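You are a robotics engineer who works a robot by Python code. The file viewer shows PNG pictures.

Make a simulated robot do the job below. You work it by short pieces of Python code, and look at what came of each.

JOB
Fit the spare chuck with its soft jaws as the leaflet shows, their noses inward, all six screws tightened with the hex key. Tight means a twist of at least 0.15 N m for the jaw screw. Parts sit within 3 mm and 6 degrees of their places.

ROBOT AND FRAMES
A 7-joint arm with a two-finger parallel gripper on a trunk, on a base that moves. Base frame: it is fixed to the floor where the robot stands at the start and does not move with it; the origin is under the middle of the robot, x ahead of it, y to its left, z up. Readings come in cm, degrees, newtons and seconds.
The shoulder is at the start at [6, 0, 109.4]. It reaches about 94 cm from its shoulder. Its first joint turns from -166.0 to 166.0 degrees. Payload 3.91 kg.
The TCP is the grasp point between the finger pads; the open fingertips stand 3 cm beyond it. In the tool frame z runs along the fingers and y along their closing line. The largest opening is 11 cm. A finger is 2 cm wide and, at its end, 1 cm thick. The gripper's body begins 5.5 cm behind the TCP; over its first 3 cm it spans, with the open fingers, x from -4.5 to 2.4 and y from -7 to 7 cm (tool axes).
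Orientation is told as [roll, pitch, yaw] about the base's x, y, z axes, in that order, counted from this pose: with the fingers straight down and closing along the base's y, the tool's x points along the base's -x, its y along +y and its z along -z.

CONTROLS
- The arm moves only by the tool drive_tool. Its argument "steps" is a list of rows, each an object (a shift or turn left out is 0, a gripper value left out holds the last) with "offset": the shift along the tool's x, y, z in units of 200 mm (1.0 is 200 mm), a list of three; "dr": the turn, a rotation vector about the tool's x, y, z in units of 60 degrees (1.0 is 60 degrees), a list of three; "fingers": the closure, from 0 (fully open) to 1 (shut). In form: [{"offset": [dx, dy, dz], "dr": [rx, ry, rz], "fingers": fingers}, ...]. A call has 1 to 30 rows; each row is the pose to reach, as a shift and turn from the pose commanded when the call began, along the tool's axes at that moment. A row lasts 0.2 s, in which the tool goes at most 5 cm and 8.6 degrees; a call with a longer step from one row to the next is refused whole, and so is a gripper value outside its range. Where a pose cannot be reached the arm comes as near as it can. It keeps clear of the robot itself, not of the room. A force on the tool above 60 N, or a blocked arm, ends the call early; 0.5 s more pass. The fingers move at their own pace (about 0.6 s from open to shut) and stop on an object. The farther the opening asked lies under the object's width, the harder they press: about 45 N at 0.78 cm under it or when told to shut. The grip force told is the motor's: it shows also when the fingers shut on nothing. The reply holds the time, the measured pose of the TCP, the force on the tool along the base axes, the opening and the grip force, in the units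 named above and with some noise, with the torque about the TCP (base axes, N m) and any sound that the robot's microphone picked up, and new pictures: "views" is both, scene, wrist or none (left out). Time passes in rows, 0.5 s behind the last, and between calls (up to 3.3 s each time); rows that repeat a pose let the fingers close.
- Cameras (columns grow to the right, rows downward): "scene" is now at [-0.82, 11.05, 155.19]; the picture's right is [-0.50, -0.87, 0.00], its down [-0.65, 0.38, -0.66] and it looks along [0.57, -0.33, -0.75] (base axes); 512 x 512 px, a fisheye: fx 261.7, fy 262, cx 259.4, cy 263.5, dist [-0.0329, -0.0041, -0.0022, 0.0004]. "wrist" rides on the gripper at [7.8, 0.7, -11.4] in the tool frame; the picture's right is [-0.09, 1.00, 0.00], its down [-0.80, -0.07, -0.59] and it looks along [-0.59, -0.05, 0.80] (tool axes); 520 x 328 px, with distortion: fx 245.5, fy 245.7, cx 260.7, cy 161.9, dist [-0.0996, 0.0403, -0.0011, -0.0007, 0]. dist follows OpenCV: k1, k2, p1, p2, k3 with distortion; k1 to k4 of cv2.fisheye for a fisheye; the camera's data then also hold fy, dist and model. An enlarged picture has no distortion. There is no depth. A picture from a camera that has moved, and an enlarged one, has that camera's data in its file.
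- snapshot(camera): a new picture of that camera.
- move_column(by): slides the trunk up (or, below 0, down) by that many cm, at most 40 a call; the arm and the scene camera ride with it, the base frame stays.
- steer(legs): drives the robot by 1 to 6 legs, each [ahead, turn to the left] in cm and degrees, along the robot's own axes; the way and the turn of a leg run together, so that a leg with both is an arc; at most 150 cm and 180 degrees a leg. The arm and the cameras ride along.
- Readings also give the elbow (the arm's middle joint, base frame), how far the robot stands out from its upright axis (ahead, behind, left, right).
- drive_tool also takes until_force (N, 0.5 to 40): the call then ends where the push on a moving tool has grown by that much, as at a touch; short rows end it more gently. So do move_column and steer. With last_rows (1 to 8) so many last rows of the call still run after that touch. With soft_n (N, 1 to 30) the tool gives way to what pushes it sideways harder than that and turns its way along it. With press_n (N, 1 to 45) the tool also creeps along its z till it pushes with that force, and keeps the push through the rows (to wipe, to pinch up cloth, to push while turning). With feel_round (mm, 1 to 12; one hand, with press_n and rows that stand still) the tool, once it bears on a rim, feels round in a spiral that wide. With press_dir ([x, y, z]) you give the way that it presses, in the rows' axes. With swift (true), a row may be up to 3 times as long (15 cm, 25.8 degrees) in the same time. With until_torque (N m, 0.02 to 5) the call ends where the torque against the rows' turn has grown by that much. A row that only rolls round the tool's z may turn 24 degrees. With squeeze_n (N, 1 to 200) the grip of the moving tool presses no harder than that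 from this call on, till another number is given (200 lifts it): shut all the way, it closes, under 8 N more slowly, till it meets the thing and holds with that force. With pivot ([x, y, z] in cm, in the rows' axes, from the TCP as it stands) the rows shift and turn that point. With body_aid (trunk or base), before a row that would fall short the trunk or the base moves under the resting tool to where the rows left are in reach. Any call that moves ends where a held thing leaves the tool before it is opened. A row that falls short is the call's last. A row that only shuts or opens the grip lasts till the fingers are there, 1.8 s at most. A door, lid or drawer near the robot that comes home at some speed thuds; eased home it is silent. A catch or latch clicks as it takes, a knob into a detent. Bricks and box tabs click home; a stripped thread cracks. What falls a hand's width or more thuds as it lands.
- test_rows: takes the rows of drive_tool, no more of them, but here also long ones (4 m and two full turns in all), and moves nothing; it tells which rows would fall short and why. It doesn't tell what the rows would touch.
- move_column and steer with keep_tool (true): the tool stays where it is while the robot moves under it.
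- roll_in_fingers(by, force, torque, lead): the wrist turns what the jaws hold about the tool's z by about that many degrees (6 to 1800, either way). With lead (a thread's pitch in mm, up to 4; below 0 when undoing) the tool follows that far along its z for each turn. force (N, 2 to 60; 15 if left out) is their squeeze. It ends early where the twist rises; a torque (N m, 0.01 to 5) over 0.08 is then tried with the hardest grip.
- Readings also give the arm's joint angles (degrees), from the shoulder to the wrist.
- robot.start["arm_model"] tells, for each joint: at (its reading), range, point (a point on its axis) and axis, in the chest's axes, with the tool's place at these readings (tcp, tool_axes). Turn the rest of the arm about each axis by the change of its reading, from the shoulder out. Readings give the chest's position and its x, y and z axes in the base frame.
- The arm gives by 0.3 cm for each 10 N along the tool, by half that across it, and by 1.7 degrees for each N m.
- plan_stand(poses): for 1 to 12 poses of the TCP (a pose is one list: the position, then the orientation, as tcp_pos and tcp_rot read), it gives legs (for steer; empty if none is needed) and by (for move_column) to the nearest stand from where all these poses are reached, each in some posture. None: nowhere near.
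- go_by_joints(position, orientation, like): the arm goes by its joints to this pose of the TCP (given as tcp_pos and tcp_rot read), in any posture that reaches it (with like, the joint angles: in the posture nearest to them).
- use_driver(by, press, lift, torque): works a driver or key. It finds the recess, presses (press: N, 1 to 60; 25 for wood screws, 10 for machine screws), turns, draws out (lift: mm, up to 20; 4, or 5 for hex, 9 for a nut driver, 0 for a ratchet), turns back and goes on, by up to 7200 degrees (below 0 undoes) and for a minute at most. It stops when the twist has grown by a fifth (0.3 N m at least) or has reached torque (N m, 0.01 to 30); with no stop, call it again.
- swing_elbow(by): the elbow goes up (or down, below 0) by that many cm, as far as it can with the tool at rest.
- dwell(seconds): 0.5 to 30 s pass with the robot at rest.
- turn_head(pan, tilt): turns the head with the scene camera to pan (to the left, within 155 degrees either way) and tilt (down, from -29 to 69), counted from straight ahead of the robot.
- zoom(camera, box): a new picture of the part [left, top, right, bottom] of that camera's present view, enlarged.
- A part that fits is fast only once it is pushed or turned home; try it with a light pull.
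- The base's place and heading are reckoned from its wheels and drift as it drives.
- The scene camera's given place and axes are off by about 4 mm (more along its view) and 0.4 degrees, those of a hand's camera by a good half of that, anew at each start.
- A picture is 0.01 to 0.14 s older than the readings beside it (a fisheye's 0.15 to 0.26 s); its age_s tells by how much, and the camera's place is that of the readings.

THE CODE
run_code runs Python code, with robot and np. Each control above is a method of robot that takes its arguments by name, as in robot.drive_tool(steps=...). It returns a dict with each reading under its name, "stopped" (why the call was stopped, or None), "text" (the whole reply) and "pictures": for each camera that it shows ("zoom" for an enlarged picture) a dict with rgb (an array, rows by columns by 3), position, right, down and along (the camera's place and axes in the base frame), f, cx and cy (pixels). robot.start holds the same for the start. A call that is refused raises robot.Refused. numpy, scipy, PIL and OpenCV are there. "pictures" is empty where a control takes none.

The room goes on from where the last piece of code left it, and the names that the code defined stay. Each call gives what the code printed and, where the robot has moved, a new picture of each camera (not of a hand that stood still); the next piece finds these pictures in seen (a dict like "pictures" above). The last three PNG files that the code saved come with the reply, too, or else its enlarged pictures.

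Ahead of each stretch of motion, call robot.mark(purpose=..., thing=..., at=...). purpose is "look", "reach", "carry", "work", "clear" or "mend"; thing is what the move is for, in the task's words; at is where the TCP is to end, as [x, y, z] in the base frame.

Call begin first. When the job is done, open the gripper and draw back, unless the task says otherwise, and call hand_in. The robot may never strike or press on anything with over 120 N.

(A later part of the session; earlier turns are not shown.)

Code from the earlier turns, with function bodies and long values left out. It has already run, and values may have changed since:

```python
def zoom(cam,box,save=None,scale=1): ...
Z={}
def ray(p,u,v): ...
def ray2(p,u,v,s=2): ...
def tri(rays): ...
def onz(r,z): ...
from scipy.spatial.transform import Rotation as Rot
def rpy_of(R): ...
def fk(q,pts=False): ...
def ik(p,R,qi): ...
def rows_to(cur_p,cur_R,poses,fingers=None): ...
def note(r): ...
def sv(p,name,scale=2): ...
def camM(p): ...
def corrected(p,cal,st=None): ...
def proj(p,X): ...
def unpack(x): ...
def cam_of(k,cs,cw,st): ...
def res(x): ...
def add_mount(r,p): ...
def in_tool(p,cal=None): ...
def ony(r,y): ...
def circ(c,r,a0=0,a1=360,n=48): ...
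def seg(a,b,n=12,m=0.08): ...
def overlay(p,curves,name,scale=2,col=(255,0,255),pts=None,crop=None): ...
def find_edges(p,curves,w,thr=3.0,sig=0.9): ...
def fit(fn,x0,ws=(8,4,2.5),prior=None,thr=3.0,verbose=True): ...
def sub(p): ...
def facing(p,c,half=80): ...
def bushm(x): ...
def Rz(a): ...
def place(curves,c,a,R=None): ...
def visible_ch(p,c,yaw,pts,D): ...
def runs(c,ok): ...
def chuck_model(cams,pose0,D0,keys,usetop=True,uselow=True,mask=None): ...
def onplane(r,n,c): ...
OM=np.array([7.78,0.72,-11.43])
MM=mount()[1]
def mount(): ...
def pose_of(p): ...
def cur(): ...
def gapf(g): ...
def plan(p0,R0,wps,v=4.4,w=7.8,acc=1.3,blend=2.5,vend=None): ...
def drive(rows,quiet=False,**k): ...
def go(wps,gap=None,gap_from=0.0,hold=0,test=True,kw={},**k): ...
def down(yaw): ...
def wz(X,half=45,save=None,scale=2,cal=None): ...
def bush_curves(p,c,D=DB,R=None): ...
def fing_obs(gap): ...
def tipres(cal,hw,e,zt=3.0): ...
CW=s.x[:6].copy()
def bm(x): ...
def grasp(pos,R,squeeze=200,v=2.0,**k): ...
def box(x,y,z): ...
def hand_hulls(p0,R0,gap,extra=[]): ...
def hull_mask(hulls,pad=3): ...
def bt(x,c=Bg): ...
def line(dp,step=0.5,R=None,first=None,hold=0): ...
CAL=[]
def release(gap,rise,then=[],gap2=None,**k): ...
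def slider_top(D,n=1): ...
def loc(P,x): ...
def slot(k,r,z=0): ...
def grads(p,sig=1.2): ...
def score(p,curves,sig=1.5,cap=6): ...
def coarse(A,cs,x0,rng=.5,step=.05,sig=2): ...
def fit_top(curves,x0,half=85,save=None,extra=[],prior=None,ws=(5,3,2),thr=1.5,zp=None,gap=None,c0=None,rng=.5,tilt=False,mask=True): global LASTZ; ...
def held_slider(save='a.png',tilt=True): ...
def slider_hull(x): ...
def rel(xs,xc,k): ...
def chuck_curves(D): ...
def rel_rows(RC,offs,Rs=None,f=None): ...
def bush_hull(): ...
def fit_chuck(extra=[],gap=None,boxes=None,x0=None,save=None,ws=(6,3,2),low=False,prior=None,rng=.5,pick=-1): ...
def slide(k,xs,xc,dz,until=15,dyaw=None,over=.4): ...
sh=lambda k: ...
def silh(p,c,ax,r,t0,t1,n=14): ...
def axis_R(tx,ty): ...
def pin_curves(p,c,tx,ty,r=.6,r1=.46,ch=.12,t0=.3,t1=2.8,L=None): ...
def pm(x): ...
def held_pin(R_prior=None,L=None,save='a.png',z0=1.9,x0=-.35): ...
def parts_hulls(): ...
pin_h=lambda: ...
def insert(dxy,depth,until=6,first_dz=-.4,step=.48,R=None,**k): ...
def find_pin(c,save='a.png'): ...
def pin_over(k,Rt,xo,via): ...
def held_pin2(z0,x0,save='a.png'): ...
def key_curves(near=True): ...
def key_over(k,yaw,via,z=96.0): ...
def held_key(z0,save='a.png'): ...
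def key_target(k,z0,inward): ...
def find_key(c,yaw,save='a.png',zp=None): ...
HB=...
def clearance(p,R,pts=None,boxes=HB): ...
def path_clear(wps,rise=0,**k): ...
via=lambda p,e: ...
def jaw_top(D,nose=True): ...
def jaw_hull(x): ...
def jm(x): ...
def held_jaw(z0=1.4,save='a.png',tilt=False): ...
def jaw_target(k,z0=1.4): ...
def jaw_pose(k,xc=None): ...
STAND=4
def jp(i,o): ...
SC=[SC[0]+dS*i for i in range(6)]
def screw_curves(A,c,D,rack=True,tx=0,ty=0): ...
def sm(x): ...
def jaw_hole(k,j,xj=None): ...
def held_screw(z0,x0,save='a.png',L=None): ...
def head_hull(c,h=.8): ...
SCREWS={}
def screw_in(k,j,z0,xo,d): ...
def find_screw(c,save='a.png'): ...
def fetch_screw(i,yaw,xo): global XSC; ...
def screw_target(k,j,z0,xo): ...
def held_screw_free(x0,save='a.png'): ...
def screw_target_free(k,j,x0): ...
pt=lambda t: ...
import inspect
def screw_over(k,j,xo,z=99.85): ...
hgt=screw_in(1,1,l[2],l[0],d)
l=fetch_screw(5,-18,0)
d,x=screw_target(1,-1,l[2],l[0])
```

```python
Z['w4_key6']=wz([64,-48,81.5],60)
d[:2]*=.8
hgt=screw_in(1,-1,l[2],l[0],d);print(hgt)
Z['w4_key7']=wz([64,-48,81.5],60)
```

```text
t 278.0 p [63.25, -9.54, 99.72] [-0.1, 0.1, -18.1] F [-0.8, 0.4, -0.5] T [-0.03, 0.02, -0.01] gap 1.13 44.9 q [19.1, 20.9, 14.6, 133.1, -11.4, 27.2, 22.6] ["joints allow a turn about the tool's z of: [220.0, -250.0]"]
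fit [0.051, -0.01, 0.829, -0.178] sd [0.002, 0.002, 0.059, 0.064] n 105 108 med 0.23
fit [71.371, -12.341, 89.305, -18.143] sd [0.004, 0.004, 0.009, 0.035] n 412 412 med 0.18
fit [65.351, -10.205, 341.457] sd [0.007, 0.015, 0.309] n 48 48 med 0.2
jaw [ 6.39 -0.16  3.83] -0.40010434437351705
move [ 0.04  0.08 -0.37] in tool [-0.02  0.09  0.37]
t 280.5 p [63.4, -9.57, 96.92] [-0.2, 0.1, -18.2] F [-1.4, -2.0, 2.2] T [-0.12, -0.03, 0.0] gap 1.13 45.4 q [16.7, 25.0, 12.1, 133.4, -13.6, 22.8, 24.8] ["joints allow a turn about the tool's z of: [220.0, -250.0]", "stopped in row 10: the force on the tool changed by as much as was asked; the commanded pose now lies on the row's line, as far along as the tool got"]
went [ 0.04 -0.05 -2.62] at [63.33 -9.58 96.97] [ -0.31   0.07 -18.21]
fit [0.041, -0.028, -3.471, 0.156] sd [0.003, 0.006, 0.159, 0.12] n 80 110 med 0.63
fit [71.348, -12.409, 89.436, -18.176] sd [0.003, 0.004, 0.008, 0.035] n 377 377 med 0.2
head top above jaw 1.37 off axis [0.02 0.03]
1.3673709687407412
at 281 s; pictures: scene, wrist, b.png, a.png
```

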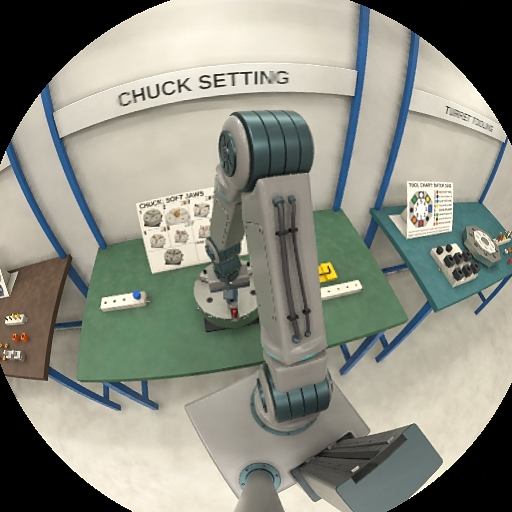

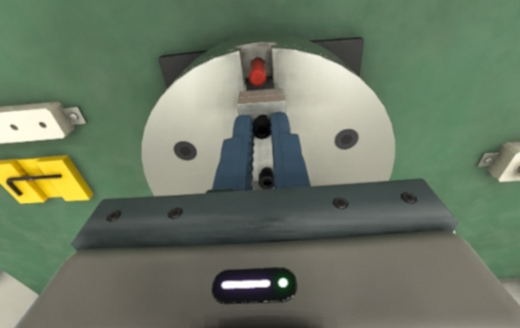

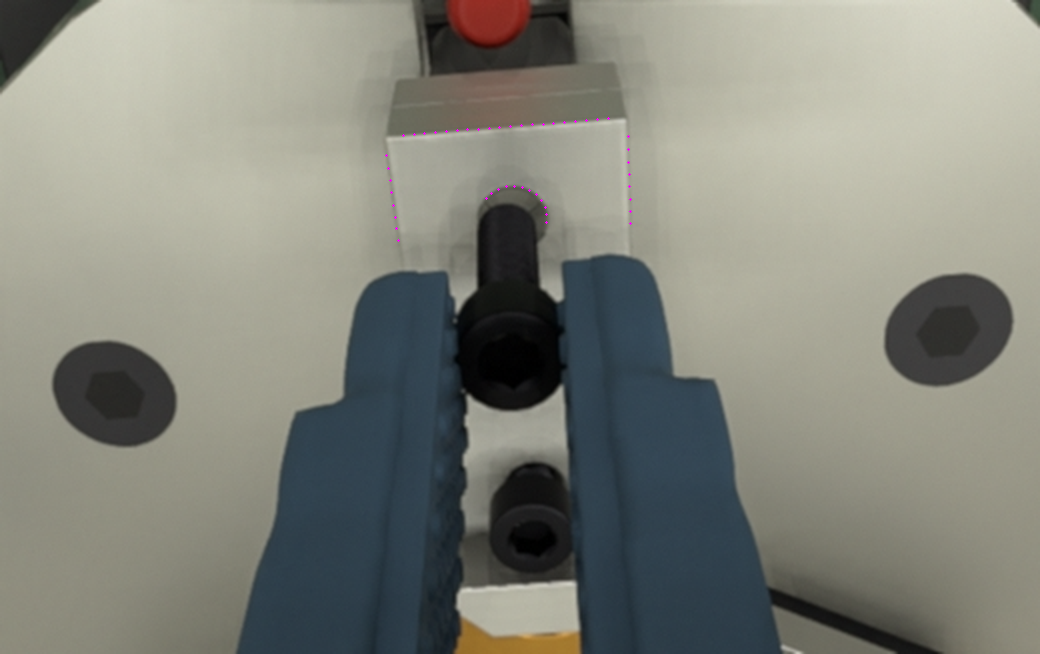

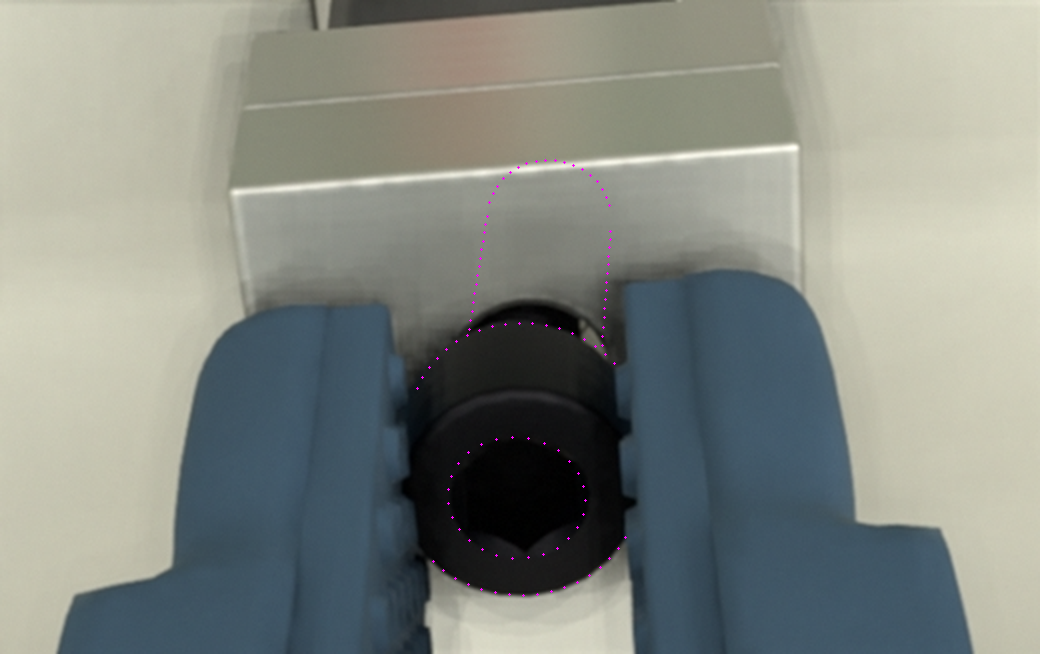

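```python
SCREWS[(1,-1)]=1.37
print([k for k in Z])
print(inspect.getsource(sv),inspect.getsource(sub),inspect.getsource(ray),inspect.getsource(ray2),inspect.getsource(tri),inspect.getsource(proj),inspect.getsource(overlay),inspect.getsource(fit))
sv(Z['w4_key2'],'a.png');sv(Z['w4_key7'],'b.png');sv(Z['w4_key5'],'c.png')
```

```text
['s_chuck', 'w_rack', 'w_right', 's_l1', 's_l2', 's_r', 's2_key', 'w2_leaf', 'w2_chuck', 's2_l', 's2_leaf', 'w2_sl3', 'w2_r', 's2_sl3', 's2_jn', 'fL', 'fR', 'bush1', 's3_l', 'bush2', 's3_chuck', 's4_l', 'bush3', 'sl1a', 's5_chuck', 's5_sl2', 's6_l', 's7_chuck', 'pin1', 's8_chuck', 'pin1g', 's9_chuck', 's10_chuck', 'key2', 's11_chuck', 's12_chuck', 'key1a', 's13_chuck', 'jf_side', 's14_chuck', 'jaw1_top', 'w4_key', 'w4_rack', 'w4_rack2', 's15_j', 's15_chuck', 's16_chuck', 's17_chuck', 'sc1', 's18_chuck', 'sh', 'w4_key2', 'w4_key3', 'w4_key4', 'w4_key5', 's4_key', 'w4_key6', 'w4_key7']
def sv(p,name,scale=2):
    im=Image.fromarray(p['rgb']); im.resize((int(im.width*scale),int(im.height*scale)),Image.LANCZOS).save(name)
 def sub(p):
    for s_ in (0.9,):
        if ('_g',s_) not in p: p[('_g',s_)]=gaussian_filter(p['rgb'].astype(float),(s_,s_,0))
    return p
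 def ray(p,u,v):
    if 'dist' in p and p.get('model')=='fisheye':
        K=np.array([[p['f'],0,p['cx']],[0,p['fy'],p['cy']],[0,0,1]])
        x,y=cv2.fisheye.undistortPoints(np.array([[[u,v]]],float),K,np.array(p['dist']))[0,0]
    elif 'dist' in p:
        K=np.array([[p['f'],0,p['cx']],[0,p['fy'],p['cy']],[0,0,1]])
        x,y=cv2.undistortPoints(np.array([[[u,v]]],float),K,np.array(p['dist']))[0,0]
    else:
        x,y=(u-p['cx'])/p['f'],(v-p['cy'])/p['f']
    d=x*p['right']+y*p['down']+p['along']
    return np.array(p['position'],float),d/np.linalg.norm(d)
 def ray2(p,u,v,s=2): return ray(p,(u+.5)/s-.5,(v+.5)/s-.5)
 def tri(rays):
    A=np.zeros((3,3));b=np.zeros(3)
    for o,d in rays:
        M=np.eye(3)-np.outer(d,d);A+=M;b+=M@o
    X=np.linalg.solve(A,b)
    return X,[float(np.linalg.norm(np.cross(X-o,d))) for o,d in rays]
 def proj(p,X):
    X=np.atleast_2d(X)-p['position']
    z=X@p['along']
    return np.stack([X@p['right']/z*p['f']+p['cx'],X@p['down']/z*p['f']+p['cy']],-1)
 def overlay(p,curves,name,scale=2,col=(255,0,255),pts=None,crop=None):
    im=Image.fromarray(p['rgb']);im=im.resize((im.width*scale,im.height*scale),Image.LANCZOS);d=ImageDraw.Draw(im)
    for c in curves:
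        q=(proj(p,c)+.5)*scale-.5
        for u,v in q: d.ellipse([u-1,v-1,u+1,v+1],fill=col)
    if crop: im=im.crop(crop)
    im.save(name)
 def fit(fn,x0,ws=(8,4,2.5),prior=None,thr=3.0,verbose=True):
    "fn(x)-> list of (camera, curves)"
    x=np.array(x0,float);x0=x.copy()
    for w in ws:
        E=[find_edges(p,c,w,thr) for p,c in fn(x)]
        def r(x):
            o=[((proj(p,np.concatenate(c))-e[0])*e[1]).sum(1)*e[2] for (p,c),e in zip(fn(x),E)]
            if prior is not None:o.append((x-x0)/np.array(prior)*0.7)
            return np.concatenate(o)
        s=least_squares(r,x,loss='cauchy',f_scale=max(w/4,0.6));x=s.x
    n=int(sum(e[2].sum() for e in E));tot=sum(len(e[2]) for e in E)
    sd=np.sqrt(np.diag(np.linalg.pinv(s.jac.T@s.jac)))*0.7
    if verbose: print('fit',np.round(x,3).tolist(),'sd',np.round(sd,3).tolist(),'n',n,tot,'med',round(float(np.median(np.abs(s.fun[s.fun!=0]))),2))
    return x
at 281 s; pictures: a.png, b.png, c.png
```

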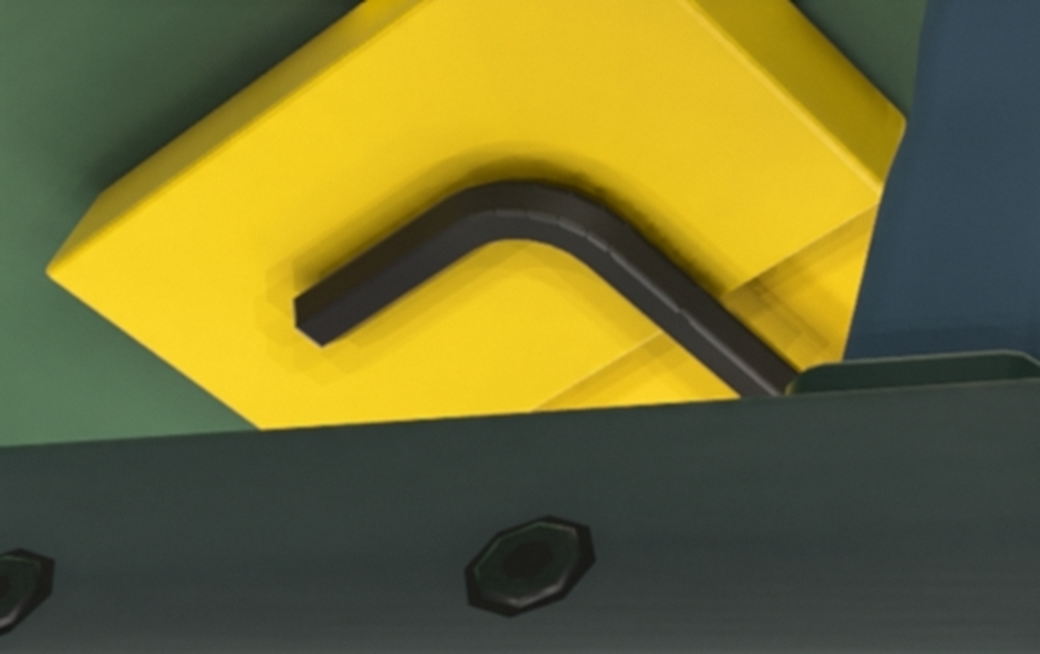

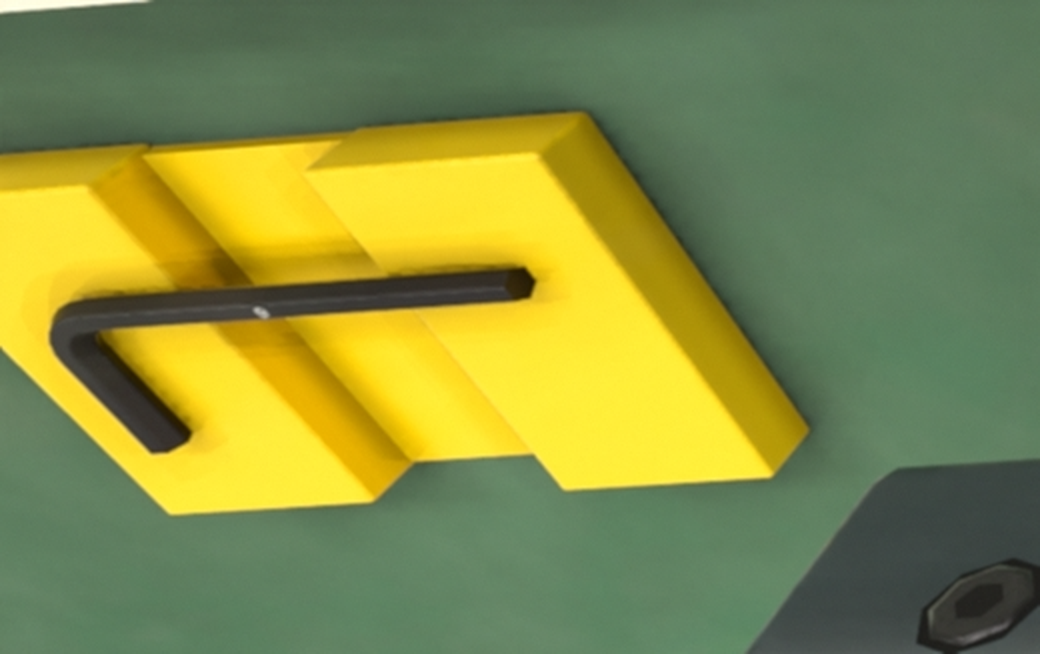

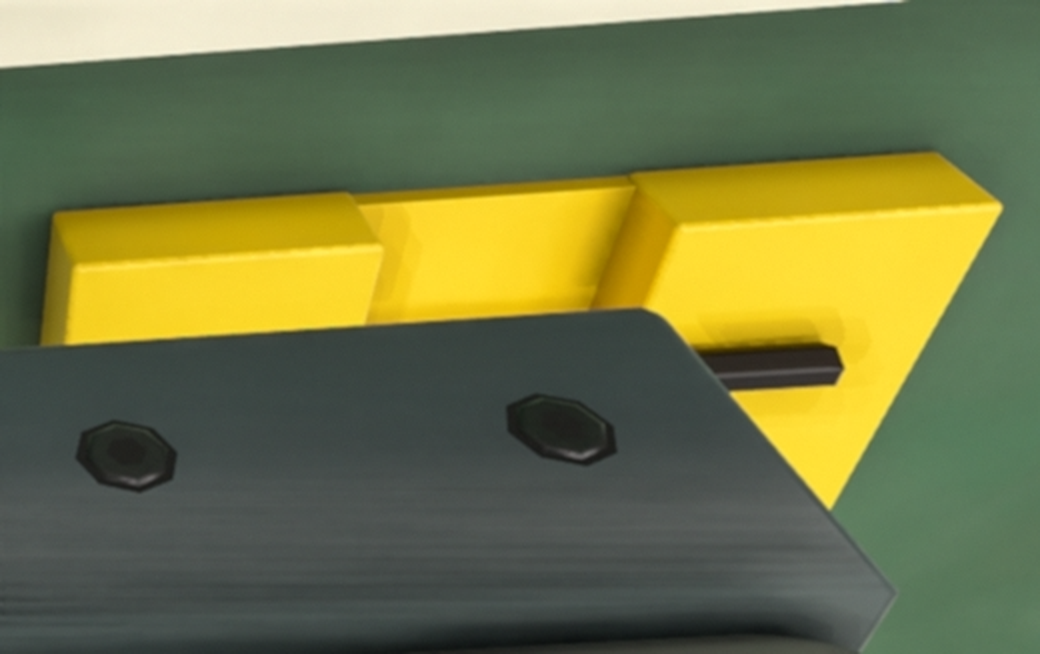

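```python
A2,A7,A5=[corrected(Z[k],CW) for k in('w4_key2','w4_key7','w4_key5')]
UV=Rz(-18.2)
def uv(X): return UV.T@np.array(X)
# rest corners
for nm,rs in dict(nl_top=[(A7,540,153),(A5,1001,206)],nl_bot=[(A7,584,112),(A5,937,152)],ch_l=[(A7,306,171),(A5,679,226)],ch_r=[(A7,91,187),(A5,383,246),(A2,880,198)],chfloor_r=[(A7,148,153),(A5,357,206)],tip=[(A7,520,284),(A5,833,364)],short=[(A7,169,438),(A2,312,316)]).items():
    X,e=tri([ray2(*a) for a in rs]);print(nm,X,uv(X),np.round(e,2))
for nm,a in dict(far_r=(A2,48,271),far_l=(A7,772,477),far_cl=(A7,565,490),far_cr=(A7,374,502),far_r2=(A7,171,514),near_r=(A5,76,265)).items():
    X=onz(ray2(*a),81.2);print(nm,X,uv(X))
sv(Z['w4_key'],'a.png');sv(Z['w4_key6'],'b.png');sv(Z['w4_key4'],'c.png')
```

```text
nl_top [ 63.03 -40.85  81.12] [ 72.63 -19.12  81.12] [0.01 0.01]
nl_bot [ 62.97 -40.87  79.89] [ 72.58 -19.16  79.89] [0.03 0.03]
ch_l [ 61.67 -44.96  81.14] [ 72.63 -23.45  81.14] [0.03 0.03]
ch_r [ 60.46 -48.83  81.17] [ 72.69 -27.5   81.17] [0.04 0.09 0.13]
chfloor_r [ 60.48 -48.78  80.07] [ 72.69 -27.45  80.07] [0.01 0.01]
tip [ 64.87 -43.12  81.56] [ 75.09 -20.71  81.56] [0.03 0.03]
short [ 65.08 -52.89  81.59] [ 78.34 -29.92  81.59] [0.1 0.1]
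far_r [ 66.69 -55.37  81.2 ] [ 80.65 -31.77  81.2 ]
far_l [ 70.55 -43.31  81.2 ] [ 80.55 -19.11  81.2 ]
far_cl [ 69.2  -47.44  81.2 ] [ 80.56 -23.45  81.2 ]
far_cr [ 67.94 -51.3   81.2 ] [ 80.57 -27.51  81.2 ]
far_r2 [ 66.57 -55.44  81.2 ] [ 80.56 -31.87  81.2 ]
near_r [ 58.96 -52.9   81.2 ] [ 72.53 -31.84  81.2 ]
at 281 s; pictures: a.png, b.png, c.png
```

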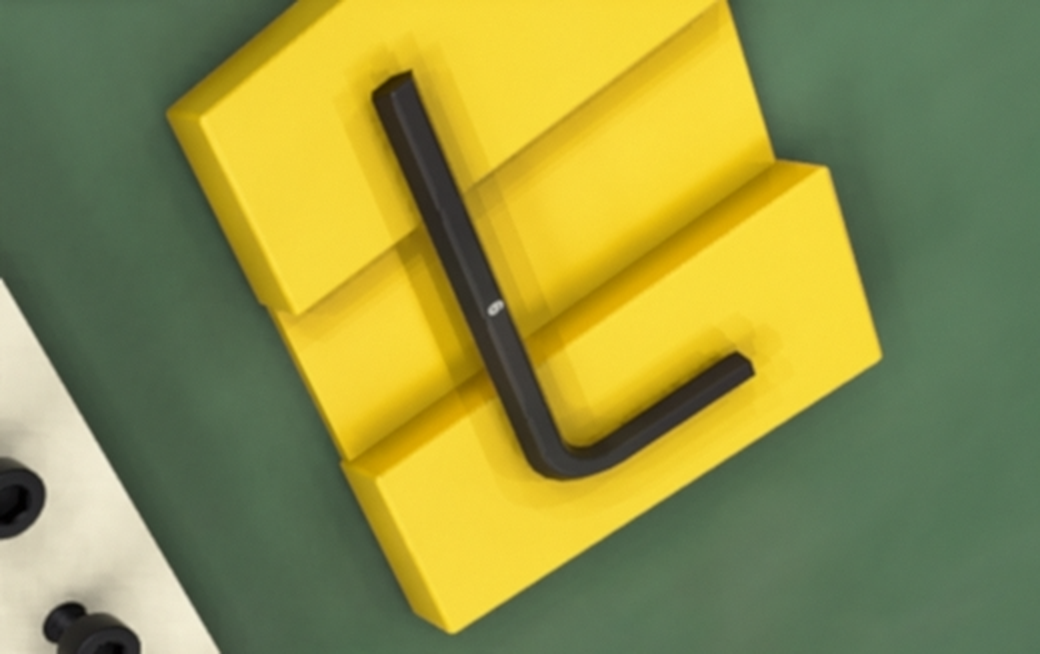

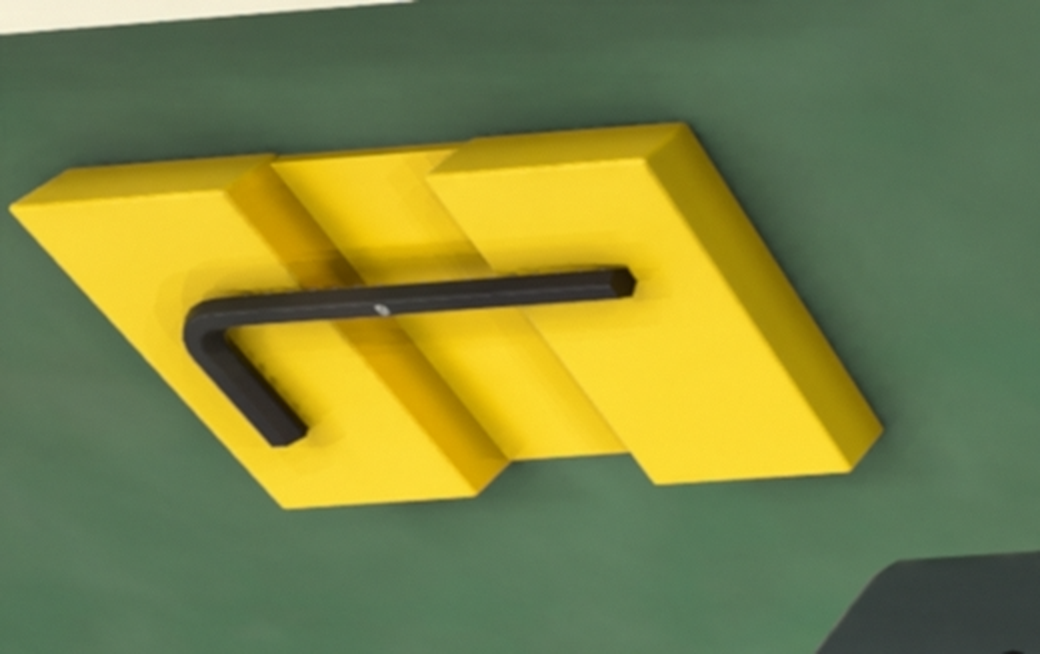

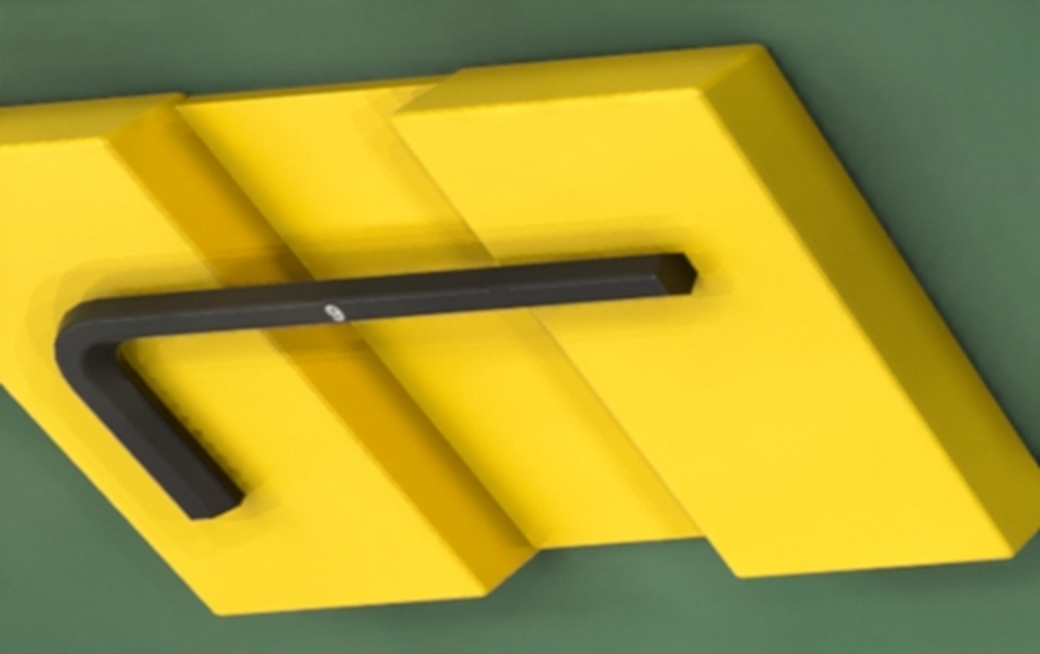

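```python
rows=[];rhs=[]
for zs,p,R,mk,x,st in CAL:
    if st!=STAND: continue
    print(np.round(rpy_of(R)[2]),np.round(p,1),np.round(x,2))
    for i in range(2):
        rows.append(np.r_[np.eye(2)[i],R[i,:2]]);rhs.append(x[i])
sol,res,_,_=np.linalg.lstsq(np.array(rows),np.array(rhs),rcond=None);print(sol,np.std(np.array(rows)@sol-rhs),CW)
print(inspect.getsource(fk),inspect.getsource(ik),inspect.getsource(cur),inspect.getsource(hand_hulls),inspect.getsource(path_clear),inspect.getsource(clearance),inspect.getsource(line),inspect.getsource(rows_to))
```

```text
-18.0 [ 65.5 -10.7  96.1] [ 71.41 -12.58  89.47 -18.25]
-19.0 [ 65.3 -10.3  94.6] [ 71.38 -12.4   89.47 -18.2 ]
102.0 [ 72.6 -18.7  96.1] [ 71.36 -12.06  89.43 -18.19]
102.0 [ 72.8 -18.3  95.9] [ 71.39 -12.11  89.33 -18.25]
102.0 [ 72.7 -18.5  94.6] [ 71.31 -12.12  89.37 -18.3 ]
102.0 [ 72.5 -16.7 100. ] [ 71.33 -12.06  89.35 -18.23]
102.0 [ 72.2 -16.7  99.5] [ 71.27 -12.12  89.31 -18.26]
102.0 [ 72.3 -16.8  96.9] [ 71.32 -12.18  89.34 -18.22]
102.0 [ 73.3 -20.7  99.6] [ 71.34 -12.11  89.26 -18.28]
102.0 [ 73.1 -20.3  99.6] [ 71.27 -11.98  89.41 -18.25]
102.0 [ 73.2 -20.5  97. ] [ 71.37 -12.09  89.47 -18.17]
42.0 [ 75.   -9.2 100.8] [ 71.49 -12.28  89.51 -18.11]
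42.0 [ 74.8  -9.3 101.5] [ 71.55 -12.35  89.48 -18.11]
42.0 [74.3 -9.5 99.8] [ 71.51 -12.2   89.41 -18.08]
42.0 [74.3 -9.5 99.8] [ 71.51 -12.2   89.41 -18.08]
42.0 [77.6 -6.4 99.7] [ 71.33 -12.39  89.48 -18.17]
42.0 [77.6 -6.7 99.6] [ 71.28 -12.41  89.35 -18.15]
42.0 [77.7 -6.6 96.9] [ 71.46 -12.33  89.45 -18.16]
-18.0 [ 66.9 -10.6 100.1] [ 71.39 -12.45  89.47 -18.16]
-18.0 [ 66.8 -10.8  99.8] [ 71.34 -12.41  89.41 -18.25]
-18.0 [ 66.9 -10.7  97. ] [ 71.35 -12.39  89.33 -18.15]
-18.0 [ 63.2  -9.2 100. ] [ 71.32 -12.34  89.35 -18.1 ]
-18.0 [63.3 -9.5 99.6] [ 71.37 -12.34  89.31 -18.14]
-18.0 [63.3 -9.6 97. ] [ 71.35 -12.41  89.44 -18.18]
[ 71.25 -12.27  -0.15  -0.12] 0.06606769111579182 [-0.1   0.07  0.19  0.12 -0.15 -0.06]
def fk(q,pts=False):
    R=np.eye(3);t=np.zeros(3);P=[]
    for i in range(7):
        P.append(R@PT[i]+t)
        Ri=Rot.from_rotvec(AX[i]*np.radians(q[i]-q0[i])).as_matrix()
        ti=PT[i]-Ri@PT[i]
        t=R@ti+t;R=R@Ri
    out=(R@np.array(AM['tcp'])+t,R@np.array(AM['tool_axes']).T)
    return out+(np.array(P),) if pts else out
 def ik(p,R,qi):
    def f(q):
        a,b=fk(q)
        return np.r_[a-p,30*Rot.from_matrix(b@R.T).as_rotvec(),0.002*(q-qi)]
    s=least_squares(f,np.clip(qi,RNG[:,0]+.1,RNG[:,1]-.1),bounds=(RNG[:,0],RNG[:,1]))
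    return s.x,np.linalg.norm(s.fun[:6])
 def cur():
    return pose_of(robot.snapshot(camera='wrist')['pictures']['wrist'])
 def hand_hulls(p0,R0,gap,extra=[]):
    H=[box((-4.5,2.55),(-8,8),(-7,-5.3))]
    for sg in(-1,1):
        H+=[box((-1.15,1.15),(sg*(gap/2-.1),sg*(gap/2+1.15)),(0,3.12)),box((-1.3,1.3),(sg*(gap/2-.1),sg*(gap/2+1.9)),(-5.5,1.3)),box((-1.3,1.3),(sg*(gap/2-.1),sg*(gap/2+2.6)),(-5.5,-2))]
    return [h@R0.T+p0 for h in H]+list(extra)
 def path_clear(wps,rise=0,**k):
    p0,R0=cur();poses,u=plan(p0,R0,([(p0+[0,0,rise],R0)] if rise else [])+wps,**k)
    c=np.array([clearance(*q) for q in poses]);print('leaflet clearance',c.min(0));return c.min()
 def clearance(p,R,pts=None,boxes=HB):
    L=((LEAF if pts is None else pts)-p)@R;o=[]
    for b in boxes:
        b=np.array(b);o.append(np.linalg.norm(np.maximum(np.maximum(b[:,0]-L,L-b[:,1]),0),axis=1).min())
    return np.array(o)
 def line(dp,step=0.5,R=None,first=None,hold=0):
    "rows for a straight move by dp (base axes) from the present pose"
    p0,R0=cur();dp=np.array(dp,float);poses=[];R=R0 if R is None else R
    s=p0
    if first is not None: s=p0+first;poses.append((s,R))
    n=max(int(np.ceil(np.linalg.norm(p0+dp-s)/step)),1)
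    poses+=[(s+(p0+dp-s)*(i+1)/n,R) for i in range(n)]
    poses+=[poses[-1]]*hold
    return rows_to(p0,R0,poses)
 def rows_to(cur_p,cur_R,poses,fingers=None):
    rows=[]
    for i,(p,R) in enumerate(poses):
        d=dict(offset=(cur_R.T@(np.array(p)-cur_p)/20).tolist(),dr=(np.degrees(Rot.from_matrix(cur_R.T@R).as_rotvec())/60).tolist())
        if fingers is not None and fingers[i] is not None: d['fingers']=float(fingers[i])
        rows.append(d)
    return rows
at 281 s; pictures: none, as the robot has not moved
```

```python
sv(Z['fL'],'a.png');sv(Z['fR'],'b.png');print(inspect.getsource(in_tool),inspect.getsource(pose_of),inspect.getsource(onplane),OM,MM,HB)
sv(robot.start['pictures']['wrist'],'c.png');print(robot.start['finger_gap'])
```

```text
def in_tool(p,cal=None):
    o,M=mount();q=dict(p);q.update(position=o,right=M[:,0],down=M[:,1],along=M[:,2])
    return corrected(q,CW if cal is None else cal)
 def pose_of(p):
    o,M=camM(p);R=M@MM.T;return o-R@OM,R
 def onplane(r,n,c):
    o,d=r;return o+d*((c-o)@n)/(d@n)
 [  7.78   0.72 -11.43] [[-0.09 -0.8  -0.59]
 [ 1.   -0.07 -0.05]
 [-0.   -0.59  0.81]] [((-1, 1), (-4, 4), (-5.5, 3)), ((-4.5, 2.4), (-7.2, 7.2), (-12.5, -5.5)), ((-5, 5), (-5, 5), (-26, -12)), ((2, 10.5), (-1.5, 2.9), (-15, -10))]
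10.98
at 281 s; pictures: a.png, b.png, c.png
```

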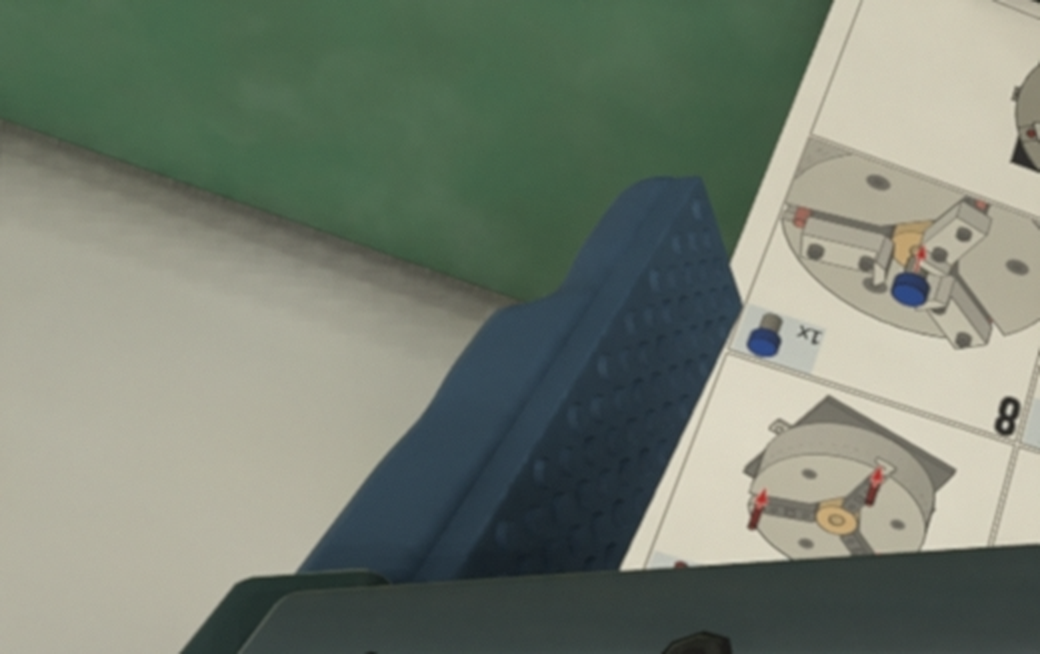

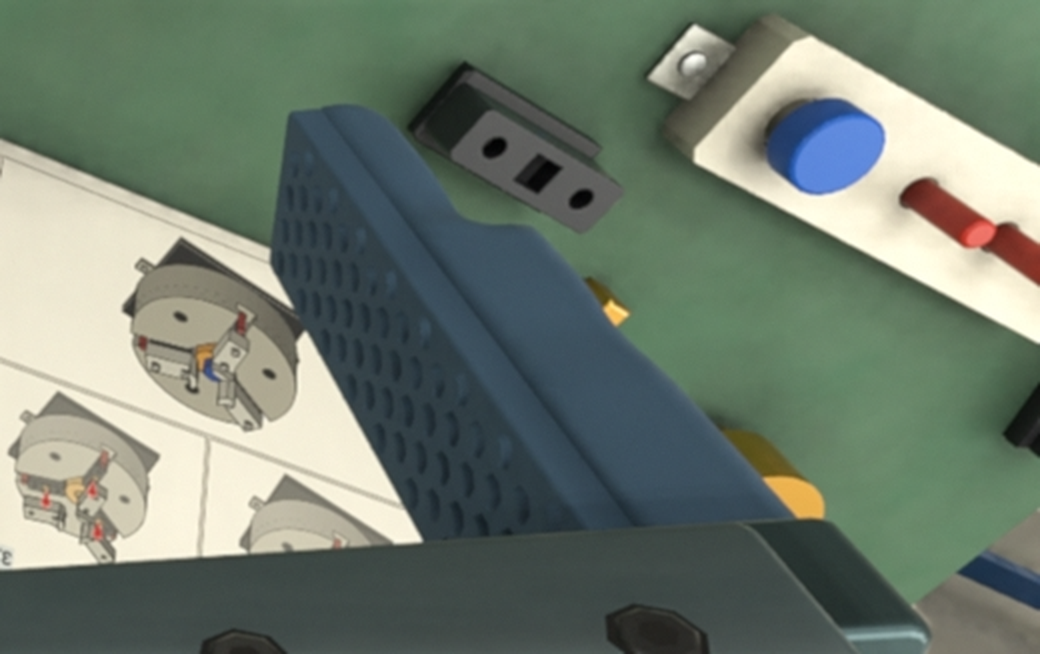

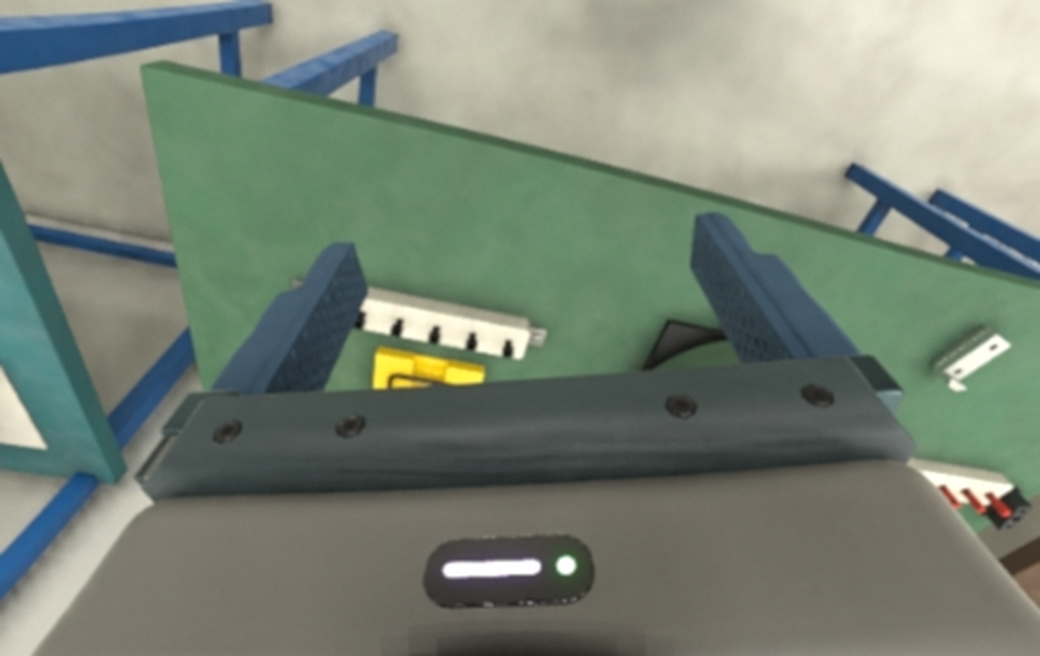

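```python
TL,TR=in_tool(Z['fL']),in_tool(Z['fR'])
ey=np.array([0,1.,0])
for nm,T,y,pts in [('L',TL,-5.5,[(701,178),(742,305),(620,569),(465,578),(697,208),(503,533)]),('R',TR,5.5,[(289,115),(271,263),(422,542),(575,532),(310,158),(521,505)])]:
    for q in pts: print(nm,q,onplane(ray2(T,*q),ey,ey*y))
eu,ev,ez=UV[:,0],UV[:,1],np.array([0,0,1.])
def W(u,v,z): return UV@np.array([u,v,z])
def R_tilt(th):
    t=np.radians(th);z=np.sin(t)*ev-np.cos(t)*ez;x=np.cos(t)*ev+np.sin(t)*ez
    return np.stack([x,np.cross(z,x),z],1)
p,R=cur()
for th in (40,45,50):
    Rg=R_tilt(th);G=W(75.1,-25.8,81.5);pg=G-Rg@np.array([-.3,0,2.3])
    print(th,pg,rpy_of(Rg),Rg[:,1]@eu)
    rows=rows_to(p,R,[(p+[0,0,6],R),(pg+[0,0,12],Rg),(pg-Rg[:,2]*5,Rg),(pg,Rg)])
    print(robot.test_rows(steps=rows)['text'])
print(uv(SC[0]),uv(SC[5]))
```

```text
L (701, 178) [ 0.94 -5.5   2.95]
L (742, 305) [-0.91 -5.5   2.95]
L (620, 569) [-0.97 -5.5  -1.94]
L (465, 578) [ 0.84 -5.5  -3.9 ]
L (697, 208) [ 0.73 -5.5   2.57]
L (503, 533) [ 0.73 -5.5  -3.25]
R (289, 115) [0.93 5.5  2.98]
R (271, 263) [-0.9   5.5   2.93]
R (422, 542) [-0.98  5.5  -1.93]
R (575, 532) [ 0.85  5.5  -3.93]
R (310, 158) [0.8  5.5  2.16]
R (521, 505) [ 0.51  5.5  -3.22]
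40 [ 62.89 -49.15  83.45] [   0.    40.  -108.2] 0.9999999999999998
every row is in reach
45 [ 62.84 -49.31  83.34] [   0.    45.  -108.2] 1.0
every row is in reach
50 [ 62.79 -49.46  83.21] [   0.    50.  -108.2] 1.0
every row is in reach
[ 66.36 -17.46  84.  ] [ 66.38 -37.46  84.  ]
at 281 s; pictures: scene, wrist
```

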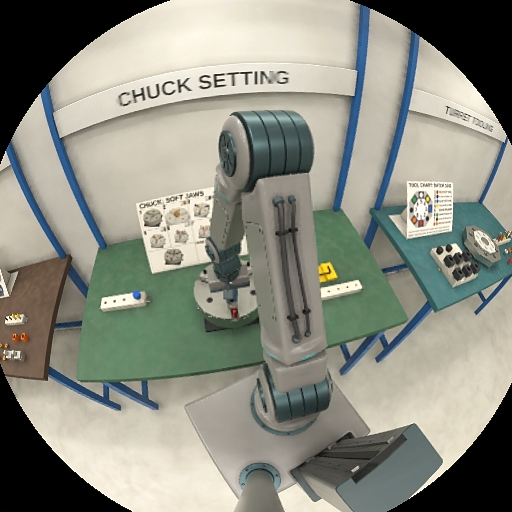

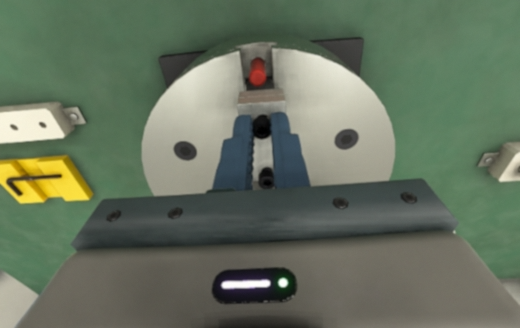

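```python
from scipy.spatial import ConvexHull
RHX=0.3/np.cos(np.pi/6)
def prism_edges(A,P0,P1,e1,e2,ends=(True,True),n=14,trim=(.15,.15)):
    "silhouette edges of a hex prism from P0 to P1; corners along e1"
    hx=np.array([RHX*(np.cos(t)*e1+np.sin(t)*e2) for t in np.arange(6)*np.pi/3])
    V=np.r_[P0+hx,P1+hx];q=proj(A,V);h=ConvexHull(q).vertices;out=[];ids=[]
    for i,j in zip(h,np.roll(h,-1)):
        if (i<6)!=(j<6):
            if i%6==j%6: ids.append((min(i,j),max(i,j)))
        elif ends[0 if i<6 else 1] and np.linalg.norm(q[i]-q[j])>7: ids.append((i,j))
    return ids
def key_parts(T,K,D):
    "T tip, K columns: a (tip to bend), b (short arm), n"
    a,b,n=K.T;L1,L2=D;rb=1.25
    return [(T,T+a*(L1-rb),b,n,(True,False)),(T+a*L1+b*rb,T+a*L1+b*L2,a,n,(False,True))]
def key_ids(A,T,K,D): return [prism_edges(A,*s) for s in key_parts(T,K,D)]
def key_curves(ids,T,K,D):
    out=[]
    for s,id_ in zip(key_parts(T,K,D),ids):
        P0,P1,e1,e2,_=s;hx=np.array([RHX*(np.cos(t)*e1+np.sin(t)*e2) for t in np.arange(6)*np.pi/3]);V=np.r_[P0+hx,P1+hx]
        for i,j in id_:
            L=np.linalg.norm(V[i]-V[j]);t=np.linspace(.03,.97,int(L/.2)) if L>1 else np.linspace(.25,.75,4)
            out.append(V[i]+t[:,None]*(V[j]-V[i]))
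    return out
def key_fit(cams,T,K,D,masks=None,freeD=False,prior=None,ws=(8,4,2),thr=2.,save=None,free=None):
    ids=[key_ids(A,T,K,D) for A in cams];sel=[]
    for i,A in enumerate(cams):
        cs=key_curves(ids[i],T,K,D);s=[]
        for j,c in enumerate(cs):
            q=proj(A,c);H,Wd=A['rgb'].shape[:2];ok=(q[:,0]>10)&(q[:,0]<Wd-10)&(q[:,1]>10)&(q[:,1]<H-10)
            if masks and masks[i] is not None: ok&=masks[i](A,c)
            s+=[(j,a,b) for a,b in runs(c,ok)]
        sel.append(s)
    x0=np.r_[np.zeros(6),D];free=list(range(8 if freeD else 6)) if free is None else free
    def un(y):
        x=x0.copy();x[free]=y
        return T+K@x[:3],K@Rot.from_rotvec(np.radians(x[3:6])).as_matrix(),x[6:8]
    def fn(y):
        o=[]
        for i,A in enumerate(cams):
            cs=key_curves(ids[i],*un(y));o.append((A,[cs[j][a:b] for j,a,b in sel[i]]))
        return [q for q in o if q[1]]
    y=fit(fn,x0[free],ws=ws,thr=thr,prior=prior)
    if save:
        for q,nm in zip(fn(y),save): 
            if nm: overlay(*q,nm)
    return un(y)
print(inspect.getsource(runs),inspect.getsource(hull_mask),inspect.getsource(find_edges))
K0=np.stack([-ev,eu,np.cross(-ev,eu)],1);T0=W(75.1,-20.71,81.5);DK=np.array([9.2,3.25])
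cams=[corrected(Z[k],CW) for k in('w4_key','w4_key4','w4_key7','w4_key6')]
for A in cams:
    T,K,D=key_fit([A],T0,K0,DK,free=[0,1,5,6,7],ws=(12,6,3));print(uv(T),np.degrees(np.arctan2(K[1,1],K[0,1])),D)
T,K,D=key_fit(cams,T0,K0,DK,freeD=True,ws=(12,6,3),save=['a.png','b.png']);print(uv(T),UV.T@K,D)
```

```text
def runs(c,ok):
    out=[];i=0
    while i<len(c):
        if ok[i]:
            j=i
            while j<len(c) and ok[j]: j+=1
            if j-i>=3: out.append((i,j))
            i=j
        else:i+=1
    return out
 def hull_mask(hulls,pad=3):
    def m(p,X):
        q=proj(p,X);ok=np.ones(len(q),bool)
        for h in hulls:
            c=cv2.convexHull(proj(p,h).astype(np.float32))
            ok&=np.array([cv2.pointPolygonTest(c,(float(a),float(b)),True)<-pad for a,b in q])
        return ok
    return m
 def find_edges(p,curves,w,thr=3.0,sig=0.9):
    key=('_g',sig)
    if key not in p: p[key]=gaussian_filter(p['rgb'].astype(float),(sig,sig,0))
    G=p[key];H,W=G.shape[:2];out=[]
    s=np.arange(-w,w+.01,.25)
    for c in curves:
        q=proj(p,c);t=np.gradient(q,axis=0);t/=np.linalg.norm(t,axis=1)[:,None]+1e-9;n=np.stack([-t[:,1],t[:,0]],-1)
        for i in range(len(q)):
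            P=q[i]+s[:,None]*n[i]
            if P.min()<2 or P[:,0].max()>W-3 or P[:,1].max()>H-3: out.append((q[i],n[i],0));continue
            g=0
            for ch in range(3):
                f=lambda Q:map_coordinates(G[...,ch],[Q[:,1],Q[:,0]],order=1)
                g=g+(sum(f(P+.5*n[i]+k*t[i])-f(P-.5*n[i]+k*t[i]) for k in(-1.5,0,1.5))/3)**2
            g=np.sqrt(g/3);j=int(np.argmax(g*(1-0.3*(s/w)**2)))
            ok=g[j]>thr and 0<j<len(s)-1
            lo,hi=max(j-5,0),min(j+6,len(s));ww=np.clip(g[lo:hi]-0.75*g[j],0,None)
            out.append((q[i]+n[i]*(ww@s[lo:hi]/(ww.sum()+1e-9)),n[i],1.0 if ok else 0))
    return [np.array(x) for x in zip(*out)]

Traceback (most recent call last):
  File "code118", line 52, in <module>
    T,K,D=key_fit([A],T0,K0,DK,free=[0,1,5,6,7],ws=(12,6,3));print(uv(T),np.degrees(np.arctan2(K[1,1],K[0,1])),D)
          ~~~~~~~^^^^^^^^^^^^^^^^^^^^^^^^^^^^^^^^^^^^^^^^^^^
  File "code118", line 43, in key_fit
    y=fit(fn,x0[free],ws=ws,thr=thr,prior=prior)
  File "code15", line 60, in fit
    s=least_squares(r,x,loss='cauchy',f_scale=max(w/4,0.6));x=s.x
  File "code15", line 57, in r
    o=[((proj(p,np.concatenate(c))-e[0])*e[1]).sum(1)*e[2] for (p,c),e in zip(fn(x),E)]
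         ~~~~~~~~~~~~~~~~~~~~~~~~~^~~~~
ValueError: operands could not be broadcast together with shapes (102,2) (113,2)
at 281 s; pictures: none, as the robot has not moved
```

```python
def key_curves(ids,T,K,D):
    out=[]
    for s,id_,N in zip(key_parts(T,K,D),ids,(40,10)):
        P0,P1,e1,e2,_=s;hx=np.array([RHX*(np.cos(t)*e1+np.sin(t)*e2) for t in np.arange(6)*np.pi/3]);V=np.r_[P0+hx,P1+hx]
        for i,j in id_:
            t=np.linspace(.03,.97,N) if (i<6)!=(j<6) else np.linspace(.25,.75,4)
            out.append(V[i]+t[:,None]*(V[j]-V[i]))
    return out
for A in cams:
    T,K,D=key_fit([A],T0,K0,DK,free=[0,1,5,6,7],ws=(12,6,3));print(uv(T),np.degrees(np.arctan2(K[1,1],K[0,1])),D)
T,K,D=key_fit(cams,T0,K0,DK,freeD=True,ws=(12,6,3),save=['a.png','b.png']);print(uv(T),UV.T@K,D)
```

```text
fit [0.052, -0.19, -0.059, 9.111, 3.249] sd [0.01, 0.015, 0.193, 0.017, 0.021] n 116 116 med 0.62
[ 74.91 -20.76  81.5 ] -18.25878350464742 [9.11 3.25]
fit [0.201, 0.211, 0.061, 9.183, 3.252] sd [0.009, 0.006, 0.07, 0.016, 0.011] n 120 120 med 0.36
[ 75.31 -20.91  81.5 ] -18.13891281556272 [9.18 3.25]
fit [0.114, 0.057, 0.142, 9.153, 3.217] sd [0.012, 0.008, 0.106, 0.023, 0.017] n 120 120 med 0.37
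[ 75.16 -20.82  81.5 ] -18.057929865286923 [9.15 3.22]
fit [-0.027, 0.009, 0.191, 9.131, 3.215] sd [0.012, 0.009, 0.11, 0.021, 0.017] n 120 120 med 0.33
[ 75.11 -20.68  81.5 ] -18.00858193693431 [9.13 3.21]
fit [-0.79, -0.503, 0.729, -7.729, 0.302, 0.25, 9.647, 3.571] sd [0.026, 0.016, 0.027, 0.483, 0.273, 0.181, 0.05, 0.025] n 435 476 med 0.69
[ 74.6  -19.92  82.23] [[ 0.    0.99  0.13]
 [-1.    0.   -0.  ]
 [-0.01 -0.13  0.99]] [9.65 3.57]
at 281 s; pictures: a.png, b.png
```

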